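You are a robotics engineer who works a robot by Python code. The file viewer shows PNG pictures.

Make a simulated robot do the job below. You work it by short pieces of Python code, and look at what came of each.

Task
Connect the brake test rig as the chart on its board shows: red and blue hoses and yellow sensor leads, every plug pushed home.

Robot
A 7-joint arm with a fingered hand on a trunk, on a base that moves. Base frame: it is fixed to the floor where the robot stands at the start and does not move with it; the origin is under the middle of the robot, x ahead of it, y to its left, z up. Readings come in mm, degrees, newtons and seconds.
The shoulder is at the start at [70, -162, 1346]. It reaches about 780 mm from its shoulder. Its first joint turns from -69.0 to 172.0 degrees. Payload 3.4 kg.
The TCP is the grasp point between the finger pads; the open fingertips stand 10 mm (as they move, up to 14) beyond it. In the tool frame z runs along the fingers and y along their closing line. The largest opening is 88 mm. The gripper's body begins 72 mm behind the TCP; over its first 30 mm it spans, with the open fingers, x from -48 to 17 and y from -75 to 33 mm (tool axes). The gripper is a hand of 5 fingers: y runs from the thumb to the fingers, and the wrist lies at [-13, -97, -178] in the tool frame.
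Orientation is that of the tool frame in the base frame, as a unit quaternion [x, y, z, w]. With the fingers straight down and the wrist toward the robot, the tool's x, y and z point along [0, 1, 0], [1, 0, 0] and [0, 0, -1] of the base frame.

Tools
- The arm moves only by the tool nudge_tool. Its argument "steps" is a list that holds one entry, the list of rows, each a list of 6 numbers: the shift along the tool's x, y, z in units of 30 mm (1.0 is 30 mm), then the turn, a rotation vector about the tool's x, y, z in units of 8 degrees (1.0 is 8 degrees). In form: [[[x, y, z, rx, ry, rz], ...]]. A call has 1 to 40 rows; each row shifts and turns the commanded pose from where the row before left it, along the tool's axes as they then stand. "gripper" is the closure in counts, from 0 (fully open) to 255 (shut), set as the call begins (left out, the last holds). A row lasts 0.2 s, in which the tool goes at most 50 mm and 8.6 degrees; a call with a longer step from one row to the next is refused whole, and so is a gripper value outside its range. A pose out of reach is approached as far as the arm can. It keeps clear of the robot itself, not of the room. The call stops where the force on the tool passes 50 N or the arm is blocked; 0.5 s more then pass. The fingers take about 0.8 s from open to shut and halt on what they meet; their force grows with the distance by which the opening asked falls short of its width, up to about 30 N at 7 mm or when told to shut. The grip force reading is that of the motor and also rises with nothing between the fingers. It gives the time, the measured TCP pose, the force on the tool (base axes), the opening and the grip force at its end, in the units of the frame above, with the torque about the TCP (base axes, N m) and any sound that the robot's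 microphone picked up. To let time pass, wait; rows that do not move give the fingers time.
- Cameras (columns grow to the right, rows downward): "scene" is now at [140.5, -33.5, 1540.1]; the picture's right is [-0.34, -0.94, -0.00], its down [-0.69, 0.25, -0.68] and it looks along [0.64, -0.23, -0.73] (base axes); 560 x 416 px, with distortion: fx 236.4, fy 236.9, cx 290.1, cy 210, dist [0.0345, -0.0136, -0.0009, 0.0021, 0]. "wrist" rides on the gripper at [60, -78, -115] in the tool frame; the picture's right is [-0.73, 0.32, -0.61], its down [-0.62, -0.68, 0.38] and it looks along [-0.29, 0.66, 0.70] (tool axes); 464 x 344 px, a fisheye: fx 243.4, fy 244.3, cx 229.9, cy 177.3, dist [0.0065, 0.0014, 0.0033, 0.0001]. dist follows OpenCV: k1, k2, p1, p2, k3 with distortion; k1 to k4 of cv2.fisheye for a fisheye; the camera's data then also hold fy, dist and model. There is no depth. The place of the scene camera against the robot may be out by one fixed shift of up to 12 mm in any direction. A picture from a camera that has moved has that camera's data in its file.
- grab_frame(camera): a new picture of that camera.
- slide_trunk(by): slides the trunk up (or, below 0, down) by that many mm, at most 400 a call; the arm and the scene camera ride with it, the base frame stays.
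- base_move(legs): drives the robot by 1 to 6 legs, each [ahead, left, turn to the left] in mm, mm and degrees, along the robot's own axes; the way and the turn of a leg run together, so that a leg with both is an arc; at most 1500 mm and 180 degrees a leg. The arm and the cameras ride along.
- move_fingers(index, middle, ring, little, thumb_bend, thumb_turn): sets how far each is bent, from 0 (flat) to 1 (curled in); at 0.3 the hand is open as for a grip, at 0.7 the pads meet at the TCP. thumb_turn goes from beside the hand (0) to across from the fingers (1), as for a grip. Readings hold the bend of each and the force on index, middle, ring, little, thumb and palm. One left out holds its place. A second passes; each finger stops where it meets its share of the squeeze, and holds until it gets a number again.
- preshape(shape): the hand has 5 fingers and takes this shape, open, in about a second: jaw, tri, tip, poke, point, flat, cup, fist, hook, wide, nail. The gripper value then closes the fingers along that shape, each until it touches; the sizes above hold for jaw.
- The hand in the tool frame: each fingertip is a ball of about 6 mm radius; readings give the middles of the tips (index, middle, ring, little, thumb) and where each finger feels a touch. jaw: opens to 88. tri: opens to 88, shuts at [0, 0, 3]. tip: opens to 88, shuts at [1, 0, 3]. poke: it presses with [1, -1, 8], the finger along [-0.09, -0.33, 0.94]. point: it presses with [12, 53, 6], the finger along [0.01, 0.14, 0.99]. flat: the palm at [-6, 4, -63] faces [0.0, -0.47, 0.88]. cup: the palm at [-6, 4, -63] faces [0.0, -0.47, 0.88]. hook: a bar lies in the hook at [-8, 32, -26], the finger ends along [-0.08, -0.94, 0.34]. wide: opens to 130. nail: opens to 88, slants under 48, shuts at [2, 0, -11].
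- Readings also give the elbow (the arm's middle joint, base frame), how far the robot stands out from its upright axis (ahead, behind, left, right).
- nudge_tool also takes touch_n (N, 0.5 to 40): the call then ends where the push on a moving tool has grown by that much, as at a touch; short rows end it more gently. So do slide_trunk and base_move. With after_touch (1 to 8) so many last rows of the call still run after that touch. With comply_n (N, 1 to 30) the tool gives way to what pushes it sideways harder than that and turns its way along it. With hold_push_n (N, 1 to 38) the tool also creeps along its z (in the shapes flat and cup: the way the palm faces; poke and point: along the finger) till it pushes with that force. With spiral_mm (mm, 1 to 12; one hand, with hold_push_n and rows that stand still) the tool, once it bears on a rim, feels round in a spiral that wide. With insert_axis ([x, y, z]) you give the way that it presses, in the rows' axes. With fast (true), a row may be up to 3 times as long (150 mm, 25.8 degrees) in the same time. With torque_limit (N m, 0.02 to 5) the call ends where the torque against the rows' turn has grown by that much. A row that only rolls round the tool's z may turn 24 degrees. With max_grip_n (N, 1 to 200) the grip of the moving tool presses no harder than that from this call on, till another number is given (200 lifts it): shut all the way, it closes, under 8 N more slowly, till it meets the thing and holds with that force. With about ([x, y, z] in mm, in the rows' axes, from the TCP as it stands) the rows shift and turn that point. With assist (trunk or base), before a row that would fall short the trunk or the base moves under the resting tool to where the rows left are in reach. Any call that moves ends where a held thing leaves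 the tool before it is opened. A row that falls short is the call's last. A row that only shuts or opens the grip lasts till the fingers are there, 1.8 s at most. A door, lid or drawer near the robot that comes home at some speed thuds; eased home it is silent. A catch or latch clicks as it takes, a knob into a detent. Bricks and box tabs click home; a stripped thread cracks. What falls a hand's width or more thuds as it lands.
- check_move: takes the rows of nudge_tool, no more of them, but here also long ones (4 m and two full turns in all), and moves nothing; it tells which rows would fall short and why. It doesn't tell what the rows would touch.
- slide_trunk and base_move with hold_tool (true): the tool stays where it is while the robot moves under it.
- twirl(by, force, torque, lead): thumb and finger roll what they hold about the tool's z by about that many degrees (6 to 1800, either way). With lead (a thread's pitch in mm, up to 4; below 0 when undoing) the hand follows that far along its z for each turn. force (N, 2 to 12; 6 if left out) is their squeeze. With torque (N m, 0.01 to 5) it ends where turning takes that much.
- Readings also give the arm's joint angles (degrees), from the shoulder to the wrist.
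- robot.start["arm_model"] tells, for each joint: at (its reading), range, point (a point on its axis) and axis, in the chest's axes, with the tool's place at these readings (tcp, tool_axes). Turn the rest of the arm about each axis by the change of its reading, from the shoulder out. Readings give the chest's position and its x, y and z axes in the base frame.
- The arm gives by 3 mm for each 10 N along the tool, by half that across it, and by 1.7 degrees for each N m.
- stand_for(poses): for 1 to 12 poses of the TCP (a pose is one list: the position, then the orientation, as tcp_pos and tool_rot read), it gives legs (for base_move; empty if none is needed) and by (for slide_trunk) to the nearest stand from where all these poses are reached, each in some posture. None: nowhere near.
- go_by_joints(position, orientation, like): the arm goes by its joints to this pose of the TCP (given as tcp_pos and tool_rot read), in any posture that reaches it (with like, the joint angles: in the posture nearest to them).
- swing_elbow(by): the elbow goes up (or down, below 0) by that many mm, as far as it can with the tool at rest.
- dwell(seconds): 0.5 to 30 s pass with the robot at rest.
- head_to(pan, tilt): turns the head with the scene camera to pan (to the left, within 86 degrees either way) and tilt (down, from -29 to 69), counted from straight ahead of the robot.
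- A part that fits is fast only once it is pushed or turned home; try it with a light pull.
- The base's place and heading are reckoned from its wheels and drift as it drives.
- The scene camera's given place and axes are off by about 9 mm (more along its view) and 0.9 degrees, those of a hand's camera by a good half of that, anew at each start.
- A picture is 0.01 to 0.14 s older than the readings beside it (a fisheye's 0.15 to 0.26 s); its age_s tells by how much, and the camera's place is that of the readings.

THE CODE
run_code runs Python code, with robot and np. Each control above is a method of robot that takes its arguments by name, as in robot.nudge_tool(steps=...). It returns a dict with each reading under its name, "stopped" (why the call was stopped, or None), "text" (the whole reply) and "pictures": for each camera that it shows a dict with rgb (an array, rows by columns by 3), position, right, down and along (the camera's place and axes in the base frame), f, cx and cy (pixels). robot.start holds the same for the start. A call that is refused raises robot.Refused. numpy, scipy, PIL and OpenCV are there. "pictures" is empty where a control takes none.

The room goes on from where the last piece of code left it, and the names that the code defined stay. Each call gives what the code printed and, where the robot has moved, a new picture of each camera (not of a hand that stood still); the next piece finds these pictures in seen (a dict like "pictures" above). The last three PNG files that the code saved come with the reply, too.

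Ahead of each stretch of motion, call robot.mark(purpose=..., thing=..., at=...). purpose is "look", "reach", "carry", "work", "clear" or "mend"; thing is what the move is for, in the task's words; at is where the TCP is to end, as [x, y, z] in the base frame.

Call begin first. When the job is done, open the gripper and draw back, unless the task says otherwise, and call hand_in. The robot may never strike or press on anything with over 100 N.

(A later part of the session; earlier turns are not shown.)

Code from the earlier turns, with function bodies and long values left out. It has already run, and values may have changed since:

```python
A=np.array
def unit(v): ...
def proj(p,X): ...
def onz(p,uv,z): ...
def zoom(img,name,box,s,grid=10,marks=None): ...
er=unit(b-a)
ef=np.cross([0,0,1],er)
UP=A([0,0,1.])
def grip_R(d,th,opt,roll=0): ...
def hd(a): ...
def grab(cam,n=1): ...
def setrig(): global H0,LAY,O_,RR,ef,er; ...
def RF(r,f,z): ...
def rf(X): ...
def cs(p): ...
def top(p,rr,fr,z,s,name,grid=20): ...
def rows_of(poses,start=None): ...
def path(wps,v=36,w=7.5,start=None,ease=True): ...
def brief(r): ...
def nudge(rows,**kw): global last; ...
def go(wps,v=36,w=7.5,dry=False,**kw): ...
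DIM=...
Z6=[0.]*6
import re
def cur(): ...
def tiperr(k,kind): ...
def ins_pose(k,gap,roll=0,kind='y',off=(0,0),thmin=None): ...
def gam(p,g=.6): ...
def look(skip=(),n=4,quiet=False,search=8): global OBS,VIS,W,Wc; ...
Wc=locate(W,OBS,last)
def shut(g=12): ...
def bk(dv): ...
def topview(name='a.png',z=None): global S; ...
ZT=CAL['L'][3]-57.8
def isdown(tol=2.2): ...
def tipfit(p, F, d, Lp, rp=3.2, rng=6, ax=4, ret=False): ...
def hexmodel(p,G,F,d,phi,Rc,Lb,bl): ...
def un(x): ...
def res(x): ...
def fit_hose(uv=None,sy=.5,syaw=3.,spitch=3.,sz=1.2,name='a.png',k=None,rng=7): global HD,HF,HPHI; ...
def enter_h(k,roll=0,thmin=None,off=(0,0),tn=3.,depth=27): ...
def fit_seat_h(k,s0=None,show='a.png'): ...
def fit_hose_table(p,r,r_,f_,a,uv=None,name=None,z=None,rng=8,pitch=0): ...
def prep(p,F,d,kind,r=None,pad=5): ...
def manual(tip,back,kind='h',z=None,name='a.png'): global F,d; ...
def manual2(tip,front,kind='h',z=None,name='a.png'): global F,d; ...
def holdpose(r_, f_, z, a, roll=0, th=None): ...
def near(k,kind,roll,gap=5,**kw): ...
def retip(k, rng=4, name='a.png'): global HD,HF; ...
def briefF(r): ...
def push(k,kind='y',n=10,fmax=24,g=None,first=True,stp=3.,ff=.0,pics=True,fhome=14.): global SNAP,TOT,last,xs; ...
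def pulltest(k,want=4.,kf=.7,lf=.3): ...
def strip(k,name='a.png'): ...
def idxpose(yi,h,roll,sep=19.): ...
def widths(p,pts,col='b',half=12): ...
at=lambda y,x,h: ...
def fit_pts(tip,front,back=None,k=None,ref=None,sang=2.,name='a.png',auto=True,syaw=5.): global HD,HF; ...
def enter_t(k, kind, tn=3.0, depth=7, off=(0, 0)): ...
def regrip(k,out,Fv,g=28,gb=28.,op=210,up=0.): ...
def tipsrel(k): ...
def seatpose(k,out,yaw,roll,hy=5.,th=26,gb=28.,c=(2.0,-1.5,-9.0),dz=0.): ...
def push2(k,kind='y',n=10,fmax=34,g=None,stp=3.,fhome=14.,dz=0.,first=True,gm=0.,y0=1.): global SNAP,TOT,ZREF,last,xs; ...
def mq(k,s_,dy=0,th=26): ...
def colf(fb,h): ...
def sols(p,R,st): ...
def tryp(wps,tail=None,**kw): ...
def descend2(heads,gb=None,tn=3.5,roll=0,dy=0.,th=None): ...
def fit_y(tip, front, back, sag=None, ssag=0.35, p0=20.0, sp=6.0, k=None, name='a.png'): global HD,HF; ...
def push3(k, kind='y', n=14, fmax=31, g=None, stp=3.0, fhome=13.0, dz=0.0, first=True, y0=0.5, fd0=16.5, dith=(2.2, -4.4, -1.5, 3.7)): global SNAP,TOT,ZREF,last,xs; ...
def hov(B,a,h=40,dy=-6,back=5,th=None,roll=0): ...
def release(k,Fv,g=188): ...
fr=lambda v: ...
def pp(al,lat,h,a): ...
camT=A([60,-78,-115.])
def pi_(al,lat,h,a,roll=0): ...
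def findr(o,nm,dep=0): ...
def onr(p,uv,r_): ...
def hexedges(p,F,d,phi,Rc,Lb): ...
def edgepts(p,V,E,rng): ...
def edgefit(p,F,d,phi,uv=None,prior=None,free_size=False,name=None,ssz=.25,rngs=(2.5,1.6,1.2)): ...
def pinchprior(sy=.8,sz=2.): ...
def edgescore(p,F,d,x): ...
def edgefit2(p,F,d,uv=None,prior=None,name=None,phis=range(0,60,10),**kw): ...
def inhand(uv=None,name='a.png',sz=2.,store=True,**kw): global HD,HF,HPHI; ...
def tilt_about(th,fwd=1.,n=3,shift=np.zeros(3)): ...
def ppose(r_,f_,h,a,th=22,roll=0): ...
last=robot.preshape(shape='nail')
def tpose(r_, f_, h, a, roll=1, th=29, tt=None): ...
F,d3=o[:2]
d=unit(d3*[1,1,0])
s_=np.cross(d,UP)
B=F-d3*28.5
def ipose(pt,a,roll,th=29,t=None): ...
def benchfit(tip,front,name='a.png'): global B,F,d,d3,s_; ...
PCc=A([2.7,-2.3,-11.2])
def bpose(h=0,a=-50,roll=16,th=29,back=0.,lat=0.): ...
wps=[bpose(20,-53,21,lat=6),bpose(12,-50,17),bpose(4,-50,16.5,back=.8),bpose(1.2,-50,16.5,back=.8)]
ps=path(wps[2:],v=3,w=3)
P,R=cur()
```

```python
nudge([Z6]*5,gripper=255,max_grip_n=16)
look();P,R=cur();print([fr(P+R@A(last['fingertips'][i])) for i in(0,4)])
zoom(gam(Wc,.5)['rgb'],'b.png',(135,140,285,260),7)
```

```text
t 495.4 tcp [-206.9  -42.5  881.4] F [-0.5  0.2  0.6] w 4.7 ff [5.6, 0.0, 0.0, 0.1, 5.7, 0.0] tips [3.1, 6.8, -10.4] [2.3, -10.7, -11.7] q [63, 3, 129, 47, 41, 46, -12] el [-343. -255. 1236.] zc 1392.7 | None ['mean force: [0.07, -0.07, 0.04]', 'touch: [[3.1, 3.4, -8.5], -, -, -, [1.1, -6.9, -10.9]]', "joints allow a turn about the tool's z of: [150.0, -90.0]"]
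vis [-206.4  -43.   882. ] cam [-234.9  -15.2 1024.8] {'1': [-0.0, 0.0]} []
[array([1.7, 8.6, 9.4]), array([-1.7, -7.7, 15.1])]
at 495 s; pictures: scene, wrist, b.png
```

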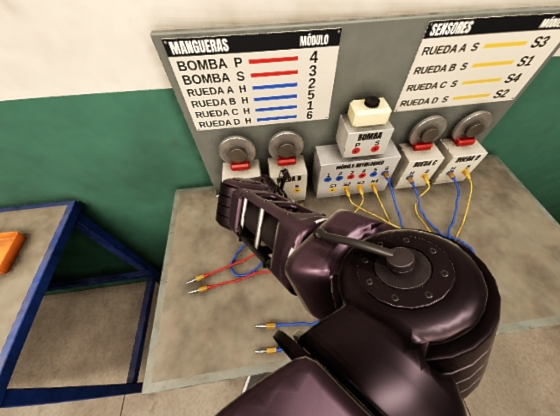

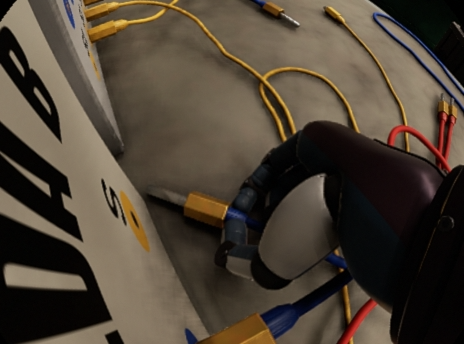

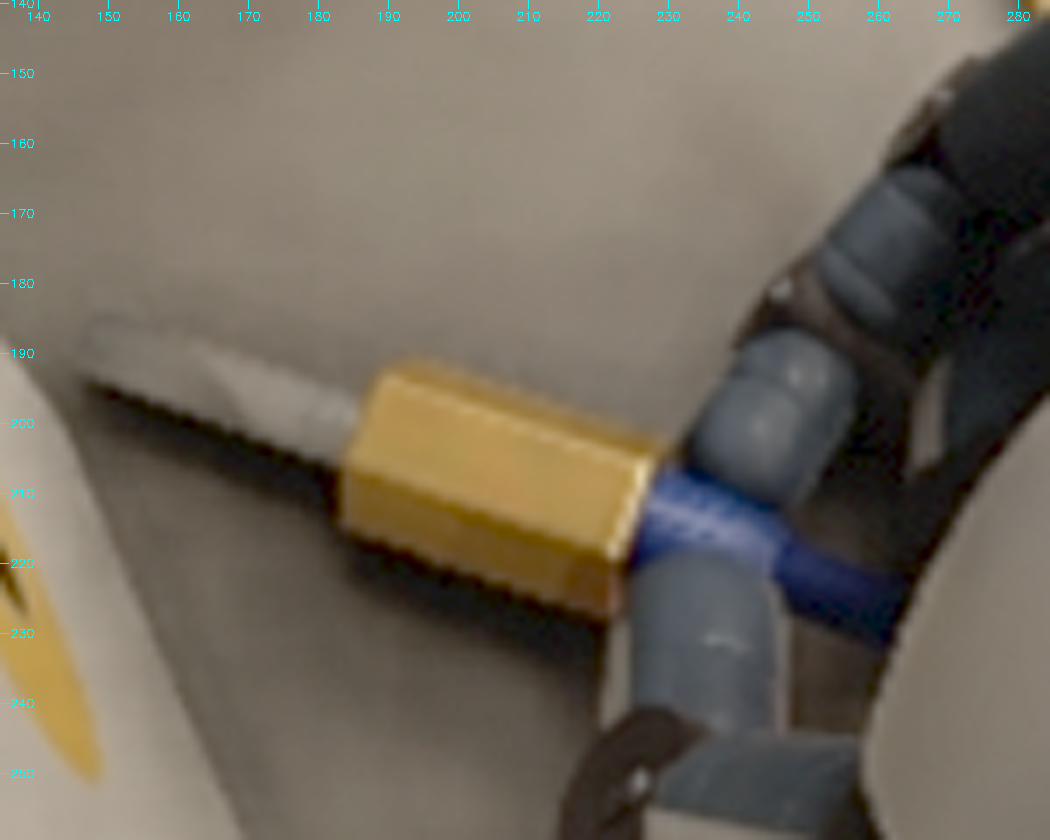

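```python
P,R=cur()
HD=unit(A([np.cos(np.radians(33)),-.05,np.sin(np.radians(33))]));HF=A([2.7,-2,-10])+HD*29;DIM['h']['Lp']=30.2
w1=(P+UP*12-ef*8+er*5,R);w2=holdpose(-150,-85,915,-55,12,30);w3=holdpose(-40,-140,960,-50,8,30);w4=holdpose(100,-170,1005,-35,4,28);w5=holdpose(66,-125,990,-8,0,27)
pt,Rt=ins_pose('5',15,0,'h')
print([rf(w[0]+w[1]@camT) for w in(w1,w2,w3)])
ok=tryp([w1,w2,w3,w4,w5,(pt,Rt)],[(pt+ef*46,Rt)],v=24,w=6)
robot.mark(purpose='carry',thing='blue hose plug to port 5',at=pt.tolist())
if ok:
    nudge([Z6]*2,gripper=255,max_grip_n=17)
    go([w1,w2,w3],v=18,w=5)
    look();zoom(gam(Wc,.5)['rgb'],'b.png',(125,130,285,270),6)
```

```text
[array([-228.4,  -24.2, 1040.5]), array([-180.5,  -43.9, 1047.8]), array([ -79.9,  -94.7, 1088.9])]
23 every row is in reach
t 496.1 tcp [-206.9  -42.5  881.4] F [-0.3 -0.4 -0.8] w 4.7 ff [5.6, 0.0, 0.0, 0.0, 5.6, 0.0] tips [3.4, 5.5, -11.4] [2.3, -10.7, -11.7] q [63, 3, 129, 47, 41, 46, -12] el [-343. -255. 1236.] zc 1392.7 | None ['mean force: [0.31, 0.08, 0.28]', 'touch: [[3.0, 2.8, -8.9], -, -, -, [1.0, -7.2, -10.1]]', "joints allow a turn about the tool's z of: [150.0, -90.0]"]
t 499.1 tcp [ -37.8 -138.3  951.3] F [-1.2  0.3 -1.3] w 4.4 ff [5.2, 0.0, 0.0, 0.1, 6.2, 0.0] tips [3.4, 5.5, -11.4] [1.8, -11.3, -11.4] q [77, 11, 140, 90, 43, 18, -44] el [-331. -212. 1301.] zc 1392.7 | None ['touch: [[4.9, 3.6, -6.6], -, -, -, [1.4, -6.2, -6.8]]', "joints allow a turn about the tool's z of: [140.0, -80.0]"]
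vis [ -37.4 -137.9  950.5] cam [ -81.4  -95.2 1085.4] {} []
at 499 s; pictures: scene, wrist, b.png
```

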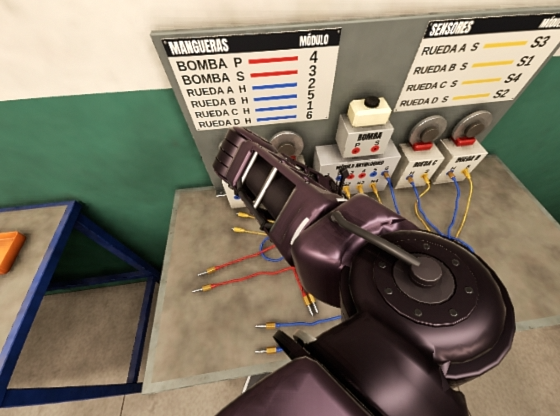

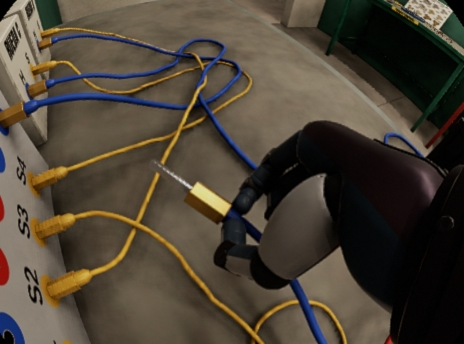

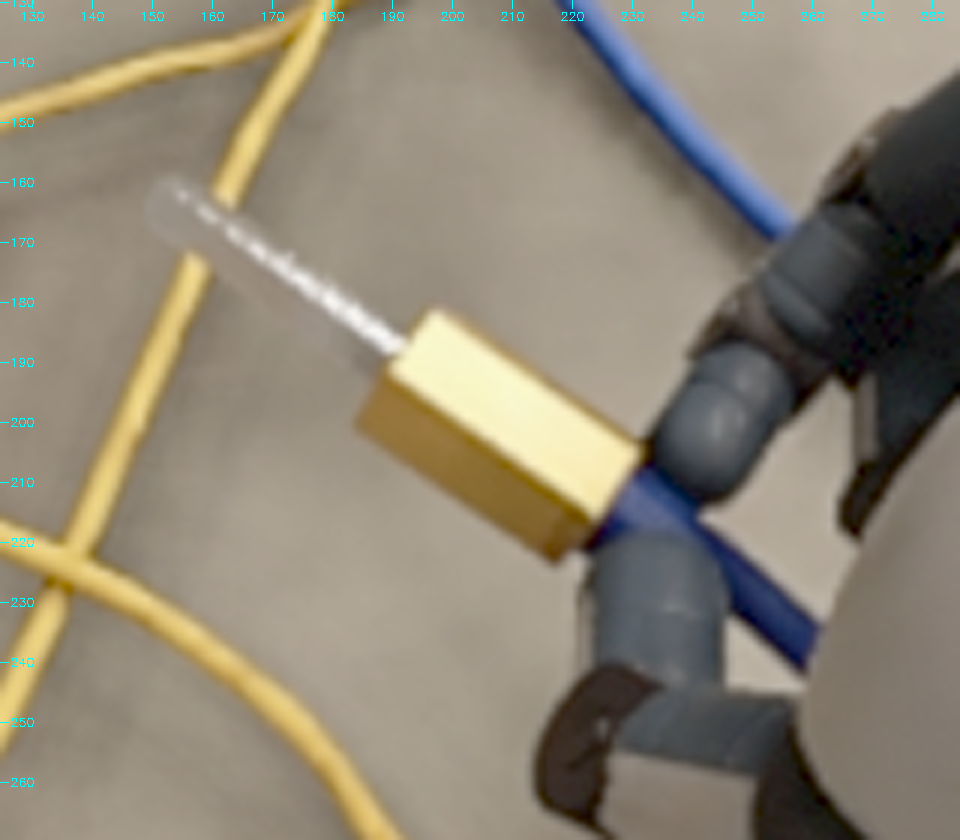

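```python
HD=unit(A([np.cos(np.radians(20)),.08,np.sin(np.radians(20))]));HF=A([2.,-3,-7])+HD*29
look(n=8,quiet=True);inhand((153.5,164.5),sz=4.)
topview('b.png')
```

```text
F [29.5 -0.6  1.6] pitch 15.2 yaw 6.4 pinch-fingers [-1.3 -1.   5.4] back 29.4 tip [59.2  2.9  9.7] size [54.6  7.9 23.3 27. ] sd [0.4 0.7 0.6 1.1] med 0.10 uv [153.4 164.5]
at 499 s; pictures: a.png, b.png
```

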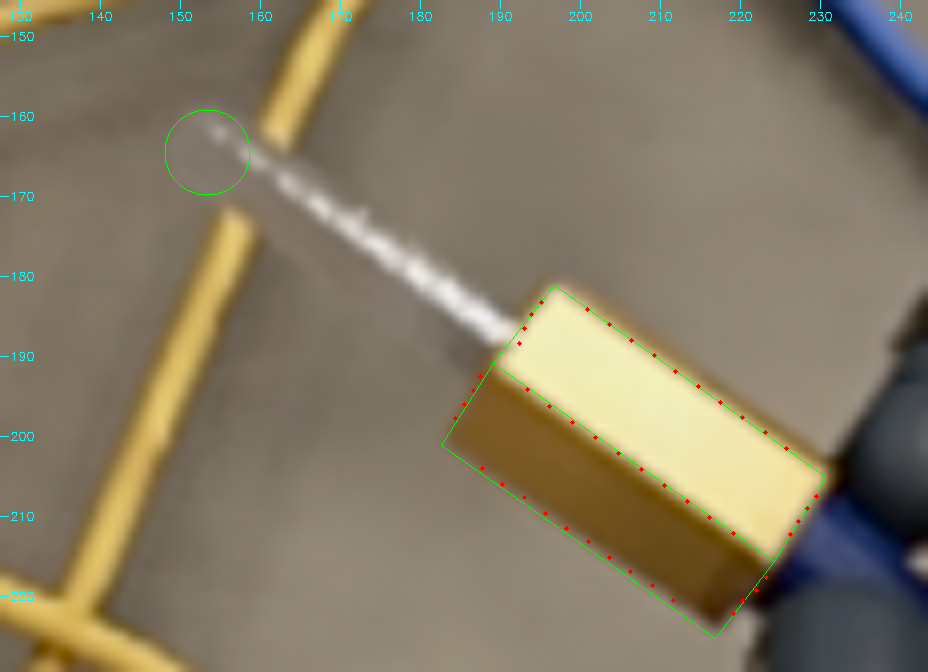

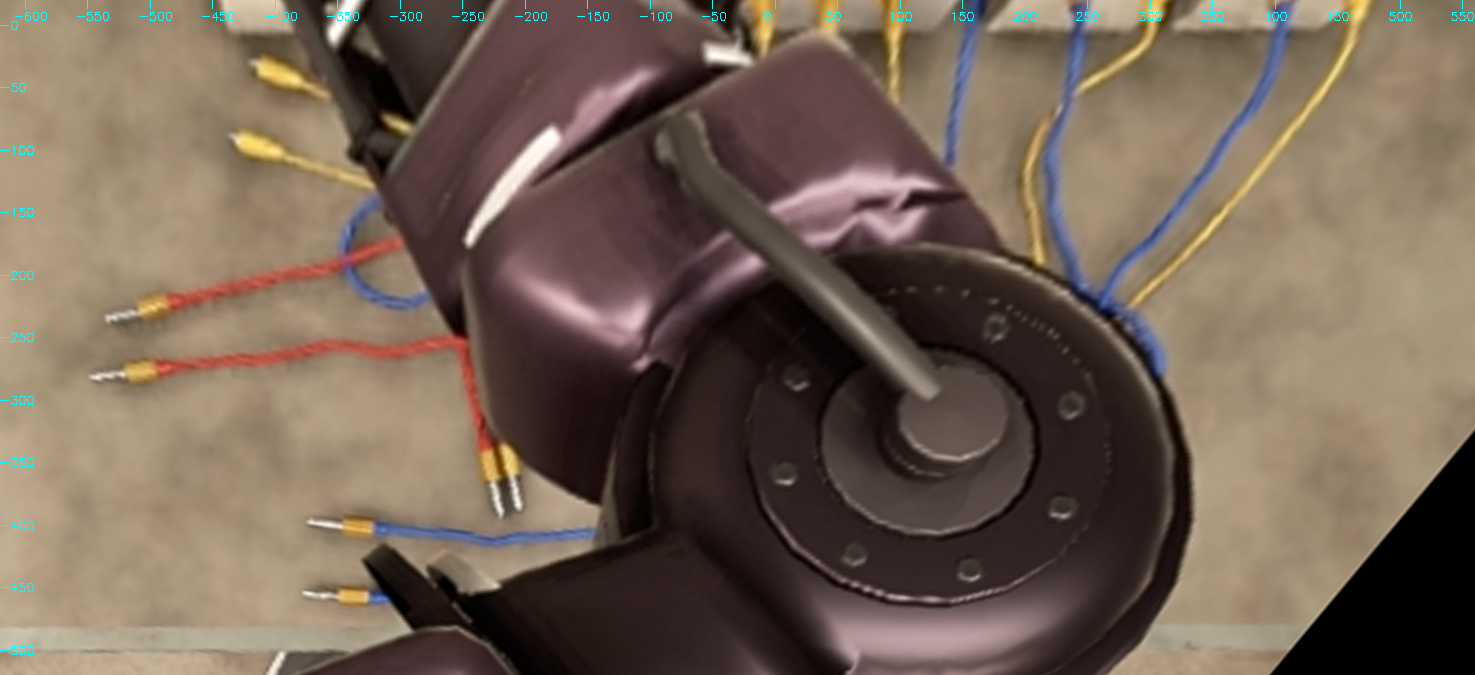

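```python
r_=robot.dwell(seconds=1.5);last=r_;brief(r_);m=re.search(r'mean force: (\[.*\])',r_['text']);print(A(eval(m.group(1)))@RR if m else r_['text'][:300])
look(quiet=True);top(gam(Wc,.7),(-240,260),(-340,20),ZT+4,2.4,'a.png',20)
```

```text
t 500.6 tcp [ -37.7 -138.7  951.7] F [-0.7  0.2 -0.9] w 4.4 ff [5.2, 0.0, 0.0, 0.0, 6.2, 0.0] tips [3.4, 5.5, -11.4] [1.8, -11.3, -11.4] q [77, 11, 140, 90, 43, 18, -44] el [-331. -212. 1301.] zc 1392.7 | None ['mean force: [0.14, 0.58, -0.11]', 'touch: [[4.6, 2.6, -6.1], -, -, -, [0.9, -6.9, -6.6]]']
[-0.6 -0.1 -0.1]
at 501 s; pictures: scene, wrist, a.png
```

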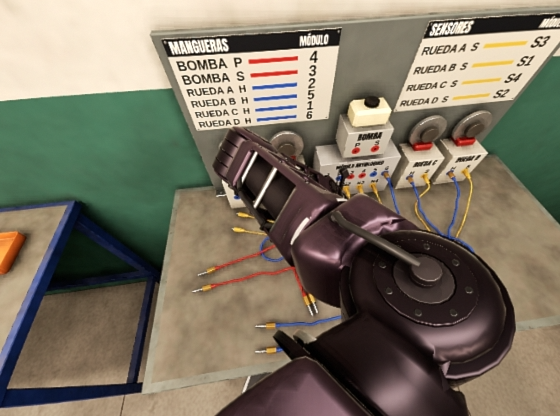

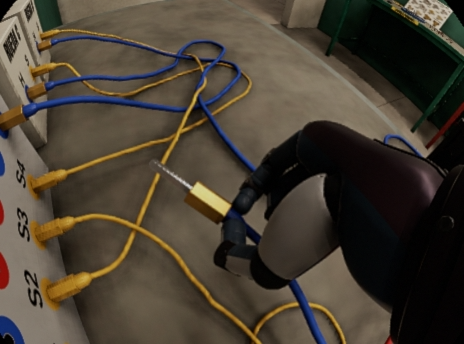

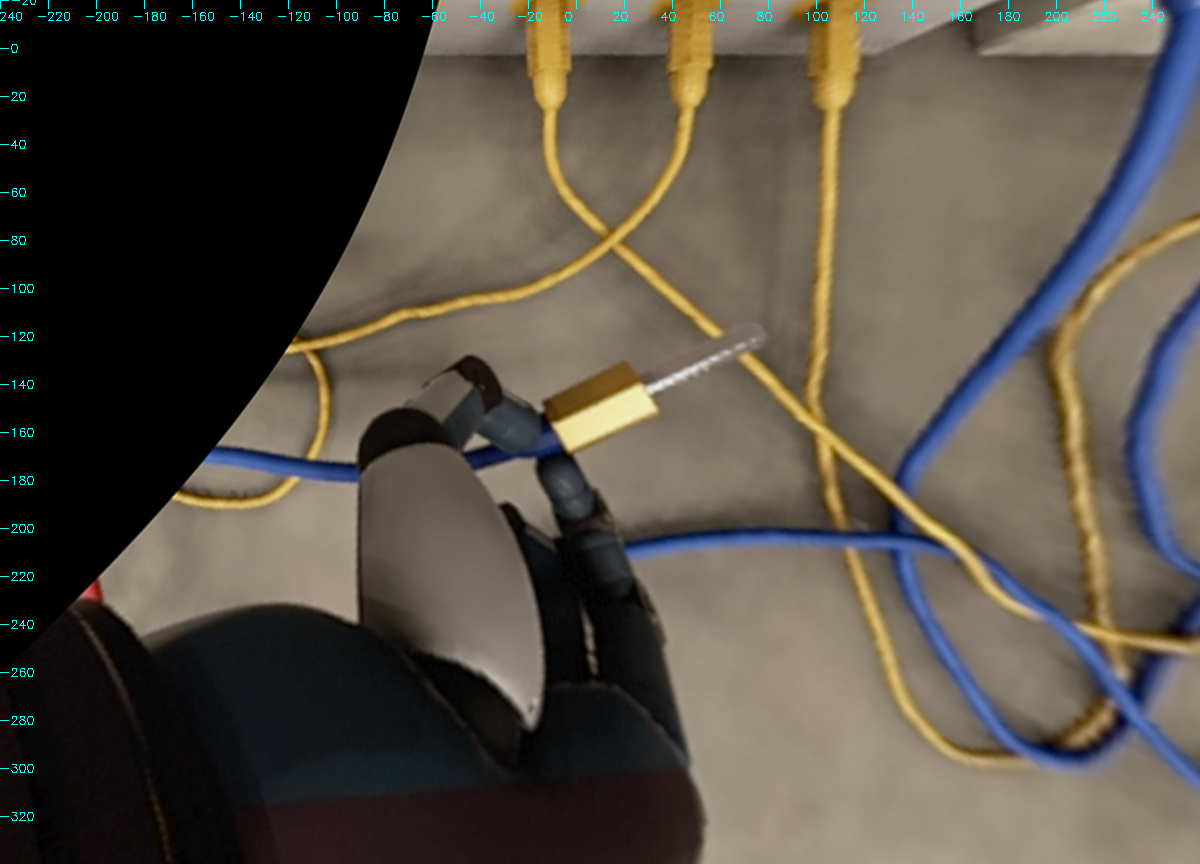

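```python
w1=holdpose(-8,-156,ZT+42,-53,3,30);w2=holdpose(4,-162,ZT+16,-54,0,30)
robot.mark(purpose='mend',thing='blue hose plug (for port 5)',at=w2[0].tolist())
go([w1,w2],v=14,w=4)
look(quiet=True);P,R=cur();print([rf(P+R@A(last['fingertips'][i])) for i in(0,4)])
zoom(gam(Wc,.5)['rgb'],'b.png',(125,130,285,270),6)
```

```text
t 502.4 tcp [   6.7 -160.1  886.1] F [-0.8  0.4 -0.3] w 4.4 ff [5.9, 0.1, 0.0, 0.1, 6.8, 0.0] tips [3.4, 5.5, -11.4] [1.8, -11.3, -11.4] q [58, 13, 135, 70, 45, 33, -35] el [-292. -243. 1216.] zc 1392.9 | None ['touch: [[5.9, 2.8, -4.9], -, -, -, [2.7, -7.4, -6.8]]', "joints allow a turn about the tool's z of: [160.0, -360.0]"]
[array([   7.6, -166. ,  897.3]), array([  -3.5, -153.3,  896.6])]
at 503 s; pictures: scene, wrist, b.png
```

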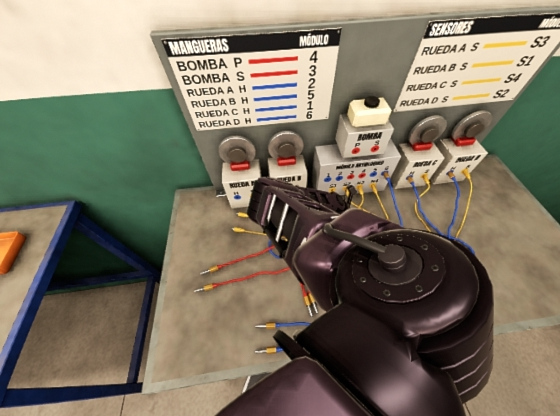

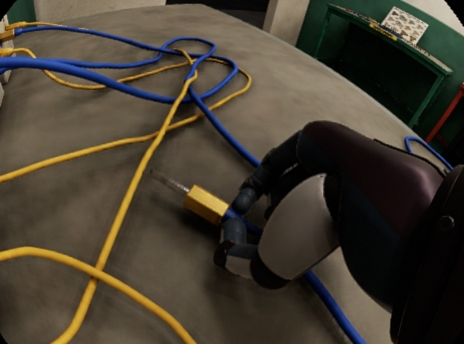

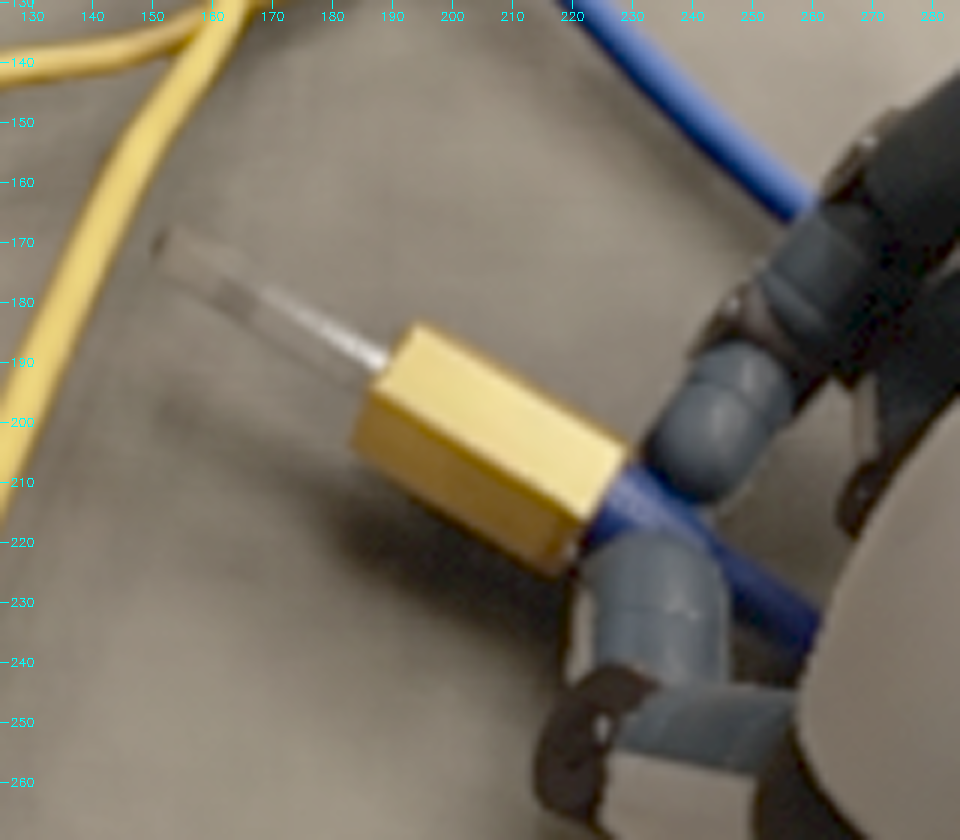

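```python
d=hd(-56);s_=np.cross(d,UP)
nudge([bk(-UP*2),bk(-UP*1.5)])
nudge([Z6,bk(-UP*1.5-d*.5),bk(-UP*2-d*.5),bk(-UP*1.5),bk(-UP*1.5),bk(-UP*1.5),bk(-UP*1.5)],gripper=214,touch_n=3.5)
look(n=6,quiet=True);P,R=cur();print([rf(P+R@A(last['fingertips'][i]))-[0,0,ZT] for i in(0,4)])
zoom(gam(Wc,.5)['rgb'],'b.png',(125,130,285,270),6)
```

```text
t 503.6 tcp [   6.9 -158.6  881.6] F [-1.6  0.3 -0.3] w 3.7 ff [6.7, 0.0, 0.0, 0.0, 7.0, 0.1] tips [5.7, 6.7, -11.2] [1.8, -11.3, -11.4] q [57, 13, 135, 69, 45, 33, -34] el [-292. -248. 1215.] zc 1392.9 | None ['touch: [[7.0, 1.0, -5.1], -, -, -, [3.6, -7.3, -6.3]]', "joints allow a turn about the tool's z of: [160.0, -360.0]"]
t 506.0 tcp [   6.2 -159.8  878.8] F [-0.4  0.1  2.6] w 14.9 ff [0.1, 0.0, 0.0, 0.0, 0.5, 0.1] tips [1.7, 13.9, -11.1] [2.2, -13.1, -12.6] q [56, 13, 135, 68, 45, 33, -34] el [-290. -246. 1210.] zc 1391.7 | stopped in row 7: the force on the tool changed by as much as was asked; the commanded pose now lies on the row's line, as far along as the tool got ['touch: [-, -, -, -, [2.9, -8.4, -7.9]]', "joints allow a turn about the tool's z of: [160.0, -360.0]", "stopped in row 7: the force on the tool changed by as much as was asked; the commanded pose now lies on the row's line, as far along as the tool got"]
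[array([  11.2, -173.6,    8.6]), array([  -4.9, -151.9,   10.3])]
at 506 s; pictures: scene, wrist, b.png
```

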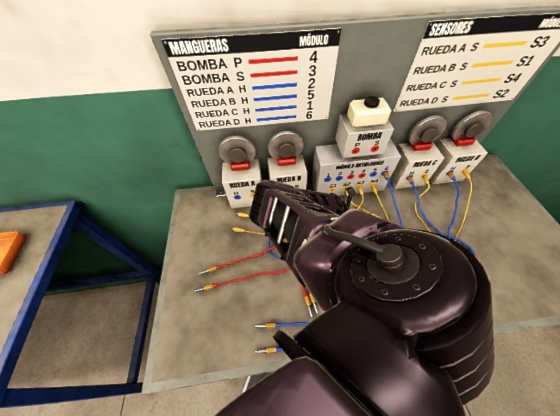

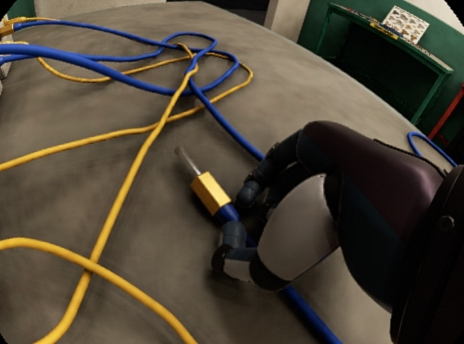

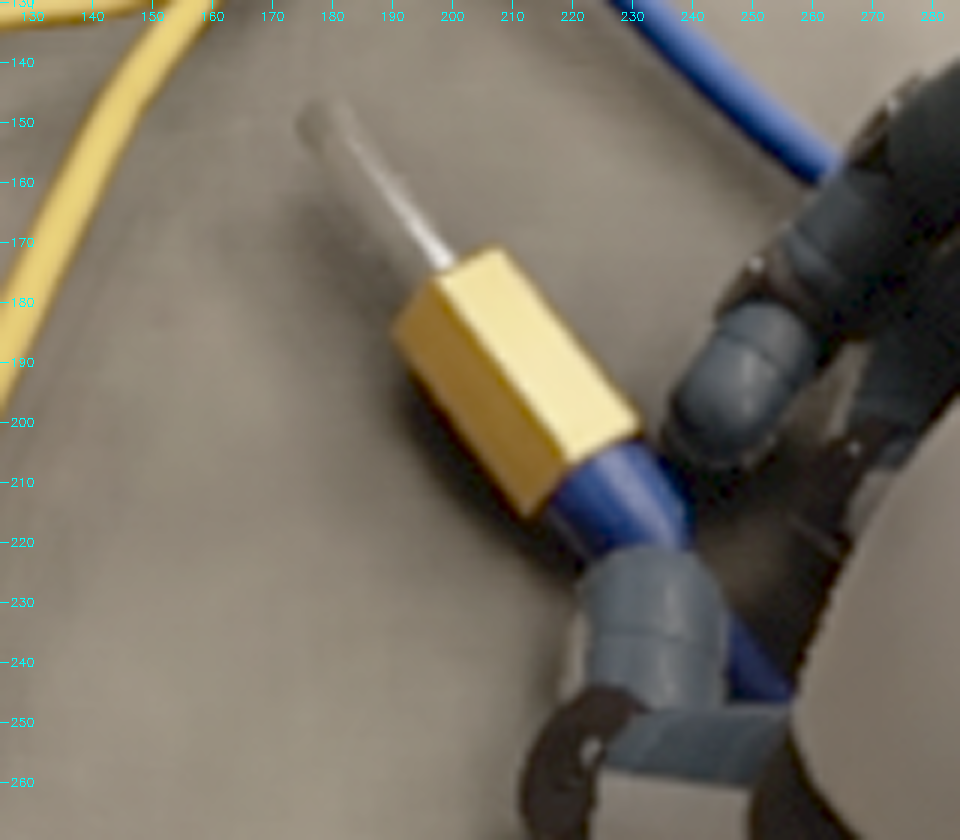

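```python
benchfit((179,151.5),(199.5,179));P,R=cur();print([fr(P+R@A(last['fingertips'][i])) for i in range(5)])
for a in(-66,-72,-78): tryp([bpose(1,a,0,26)],[bpose(40,a+10,0,26)])
```

```text
F [  34.4 -155.1  888.4] pitch 4.2 heading -86.8 [-4.5  7.9 23.6 27. ] [0.5 0.3 0.5 0.5 0.9] B [   6.  -156.7  886.4] h 5.6
[array([ 4.3, 17.1,  8.6]), array([-23. ,  15.7,  29.1]), array([-37.3,  22.6,  28.4]), array([-48. ,  26.4,  27.7]), array([-10.7,  -5.4,  10.3])]
3 every row is in reach
4 every row is in reach
5 every row is in reach
at 506 s; pictures: scene, wrist, a.png
```

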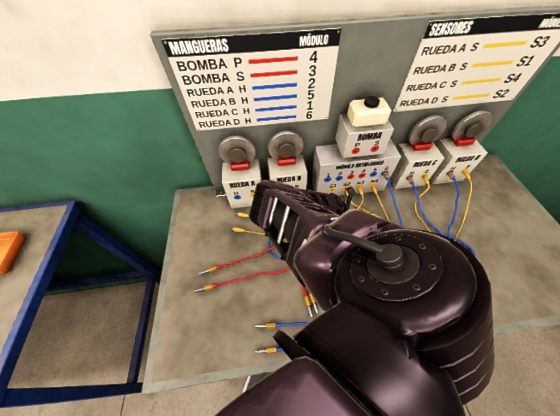

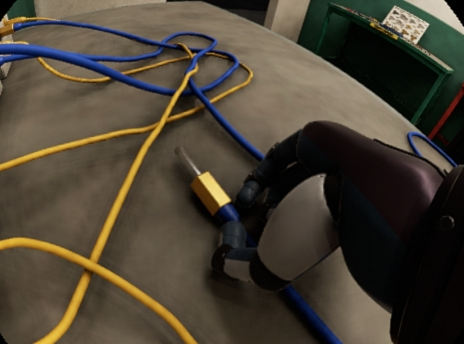

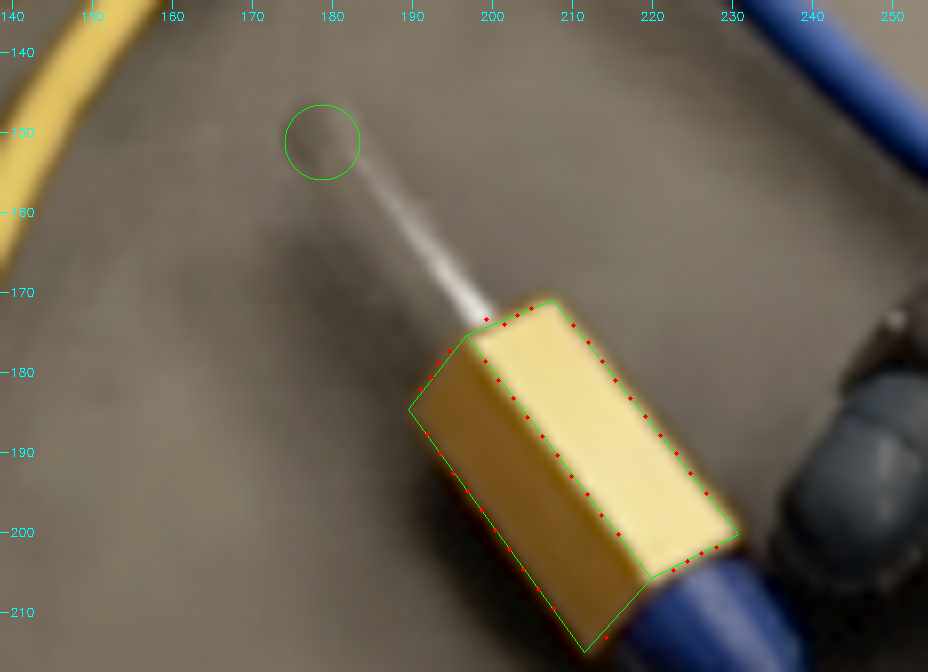

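```python
B[2]=ZT+7.3
robot.mark(purpose='mend',thing='blue hose plug (for port 5)',at=bpose(0,-75,0,26)[0].tolist())
P,R=cur()
go([(P+UP*2.5-s_*2,R),bpose(5,-68,0,27,lat=1.5,back=1),bpose(4,-76,0,26,back=.3)],v=4,w=5,gripper=192)
nudge([bk(-UP*2)]+[bk(-UP*1.5)]*4,touch_n=3.5)
look(n=6,quiet=True);P,R=cur();print([fr(P+R@A(last['fingertips'][i])) for i in(0,4)])
zoom(gam(Wc,.5)['rgb'],'b.png',(125,130,285,270),6)
```

```text
t 508.0 tcp [   8.2 -158.1  880.6] F [-0.2  0.2 -0.6] w 22.7 ff [0.1, 0.0, 0.0, 0.1, 0.0, 0.1] tips [1.8, 16.6, -10.0] [1.2, -18.3, -11.3] q [50, 21, 127, 48, 56, 63, -24] el [-233. -240. 1201.] zc 1392.9 | None ["joints allow a turn about the tool's z of: [160.0, -360.0]"]
t 509.6 tcp [   8.3 -157.6  876.1] F [-0.2  1.5  1.6] w 22.2 ff [0.0, 0.0, 0.1, 0.0, 1.7, 0.0] tips [1.9, 16.9, -10.3] [2.0, -17.8, -11.0] q [49, 22, 128, 46, 56, 63, -23] el [-229. -244. 1200.] zc 1392.8 | stopped in row 5: the force on the tool changed by as much as was asked; the commanded pose now lies on the row's line, as far along as the tool got ['touch: [-, -, -, -, [-1.5, -18.1, -5.2]]', "joints allow a turn about the tool's z of: [160.0, -360.0]", "stopped in row 5: the force on the tool changed by as much as was asked; the commanded pose now lies on the row's line, as far along as the tool got"]
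[array([ 2.8, 18.1,  6.4]), array([ -4.1, -16. ,   6.8])]
at 510 s; pictures: scene, wrist, b.png
```

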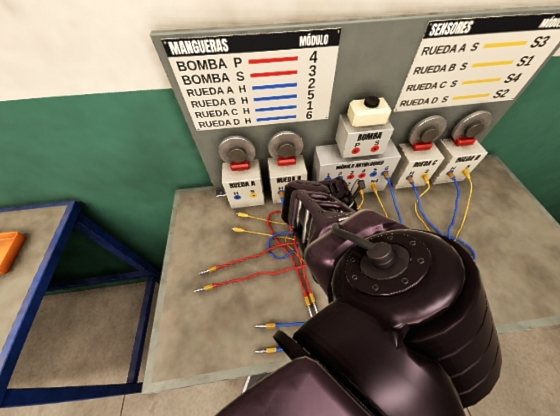

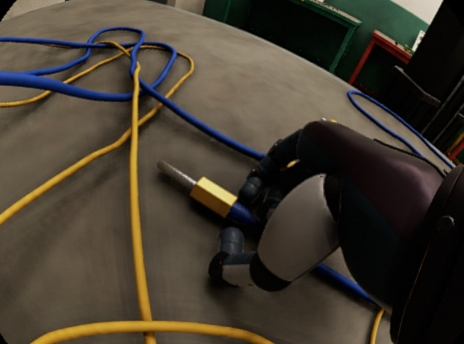

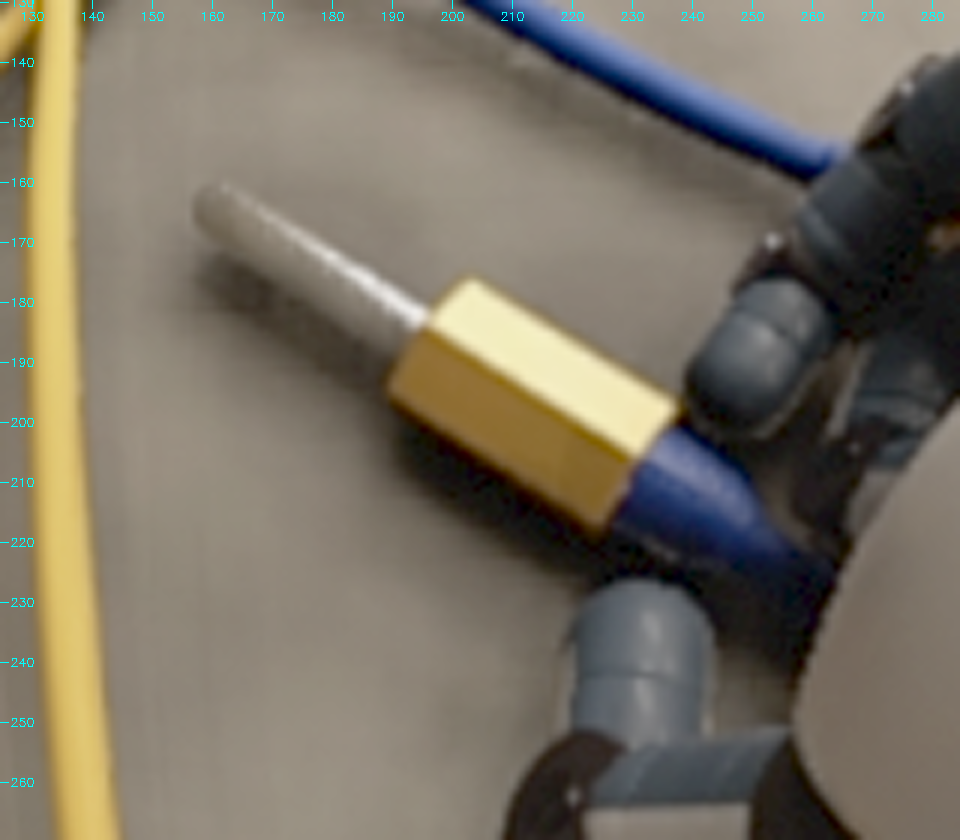

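```python
shut(16)
look(n=4,quiet=True);zoom(gam(Wc,.5)['rgb'],'b.png',(125,130,285,270),6)
S=grab('scene',4);top(gam(cs(S),.85),(-580,-100),(-480,20),ZT+5,2.2,'a.png',40)
```

```text
t 511.9 tcp [   8.8 -157.3  875.5] F [-0.5  0.4  3.1] w 4.9 ff [13.3, 0.0, 0.1, 0.0, 15.6, 0.0] tips [3.3, 5.2, -10.5] [1.6, -10.8, -12.2] q [49, 22, 128, 45, 56, 64, -23] el [-228. -240. 1196.] zc 1392.9 | None ['mean force: [0.66, 0.36, 2.74]', 'touch: [[4.1, 2.6, -12.3], -, -, -, [1.6, -7.4, -11.0]]', "joints allow a turn about the tool's z of: [150.0, -360.0]"]
at 512 s; pictures: scene, wrist, b.png, a.png
```

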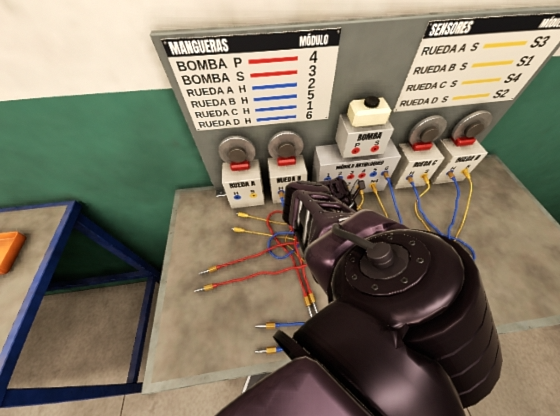

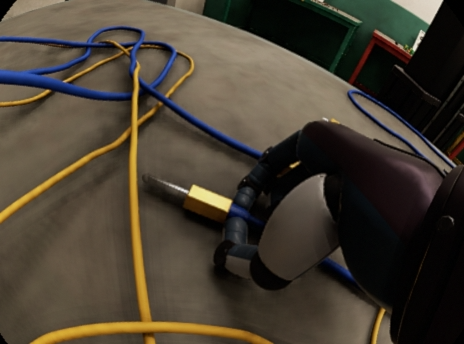

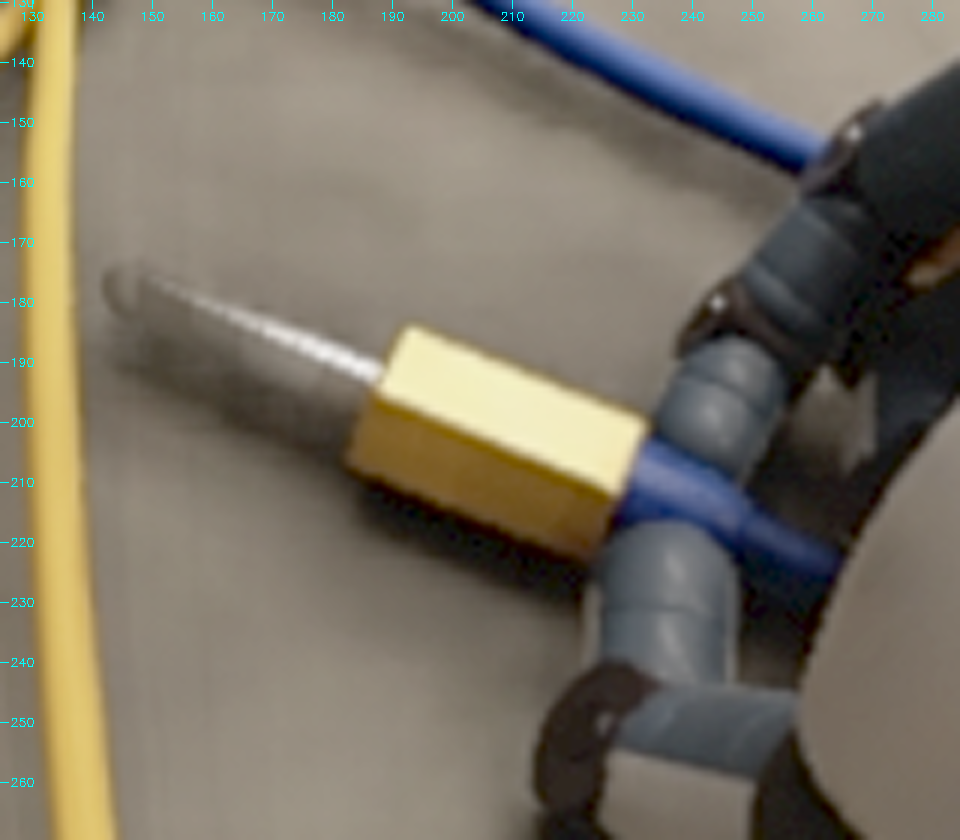

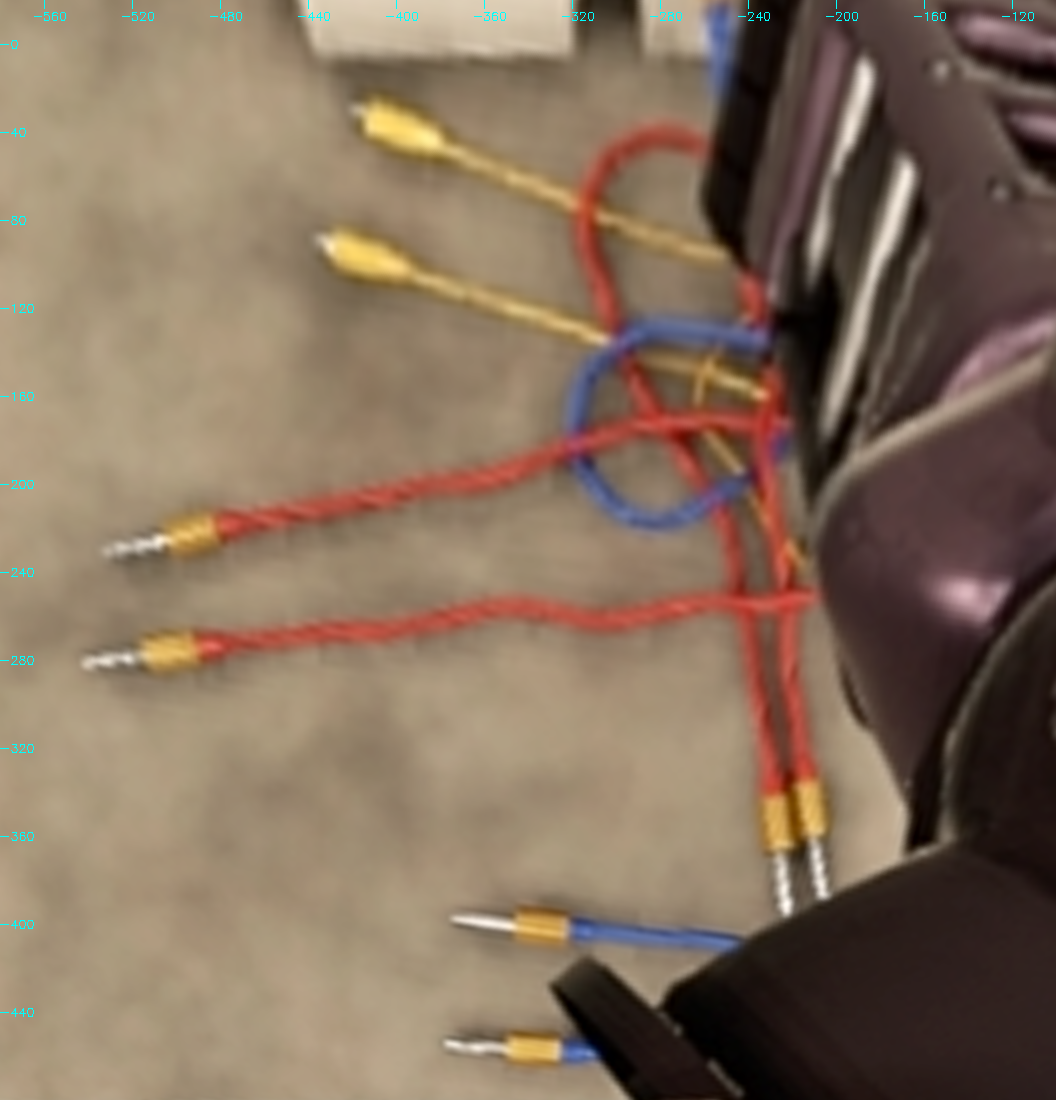

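```python
P,R=cur()
HD=unit(A([np.cos(np.radians(21)),.05,np.sin(np.radians(21))]));HF=A([2.5,-2.8,-11.5])+HD*29
w1=(P+UP*14,R);w2=holdpose(28,-168,932,-66,0,25);w3=holdpose(74,-162,982,-42,0,24);w4=holdpose(72,-118,982,-12,0,23)
pt,Rt=ins_pose('5',15,0,'h',thmin=22)
ok=tryp([w1,w2,w3,w4,(pt,Rt)],[(pt+ef*46,Rt)],v=20,w=6)
robot.mark(purpose='carry',thing='blue hose plug to port 5',at=pt.tolist())
if ok:
    go([w1,w2,w3,w4,(pt,Rt)],v=20,w=6)
    look(n=8);zoom(gam(Wc,.6)['rgb'],'b.png',(100,125,270,255),6,marks=[proj(Wc,RF(*LAY['5']))])
```

```text
16 every row is in reach
t 515.6 tcp [ 60.7 -72.9 964.7] F [-0.4  0.  -0.4] w 4.0 ff [7.3, 0.0, 0.0, 0.0, 6.6, 0.0] tips [2.9, 6.3, -11.2] [2.4, -12.3, -10.5] q [80, 38, 146, 86, 3, -21, -75] el [-198. -180. 1329.] zc 1393.2 | None ['touch: [[3.8, 3.0, -9.5], -, -, -, [3.0, -8.0, -11.1]]', "joints allow a turn about the tool's z of: [10.0, -170.0]"]
vis [ 61.8 -73.4 964.7] cam [ -16.9  -65.9 1090.1] {'3': [0.0, 0.0], '4': [-0.0, 0.1], '5': [-0.0, -0.1]} []
at 516 s; pictures: scene, wrist, b.png
```

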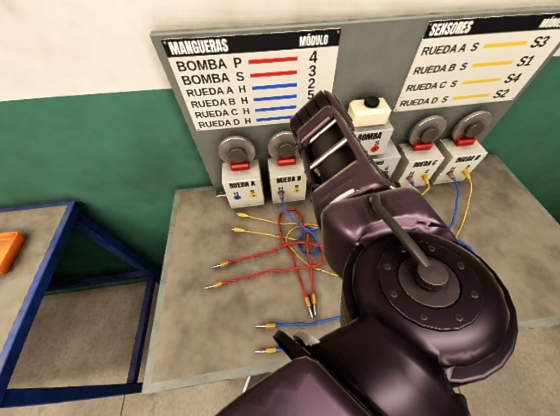

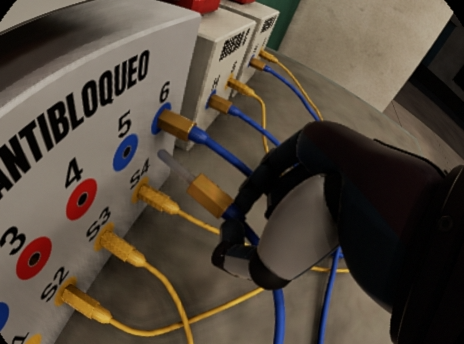

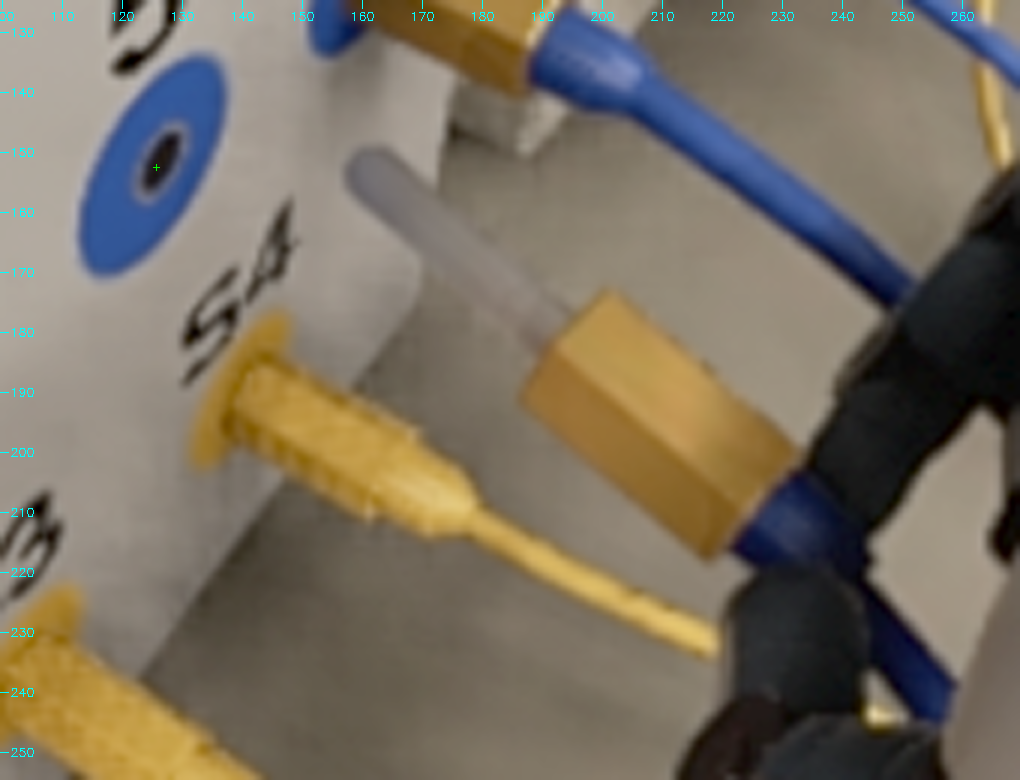

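```python
HD=unit(A([np.cos(np.radians(20)),.3,np.sin(np.radians(20))]));HF=A([2.6,-3,-10.5])+HD*30
P,R=cur();print(proj(Wc,P+R@HF),proj(Wc,P+R@(HF+HD*27)))
inhand((162.3,153.8),sz=1.);tiperr('5','h')
uv,sc,_=tipfit(Wc,P+R@HF,R@HD,30.2,rng=2,ax=2);print(uv,sc)
```

```text
[196.5 182.3] [164.7 154.1]
F [30.5  3.7 -1.9] pitch 17.9 yaw 14.9 pinch-fingers [ 0.3 -1.   0. ] back 30.0 tip [59.  11.6  7.3] size [ 9.7  7.7 23.4 27. ] sd [0.4 0.6 0.6 0.8] med 0.19 uv [162.  153.9]
tip-socket [11.6, -16.37, 1.86] yaw -12.6 pitch 4.3
[161.8 153.9] 1.6006702912975728
at 516 s; pictures: a.png
```

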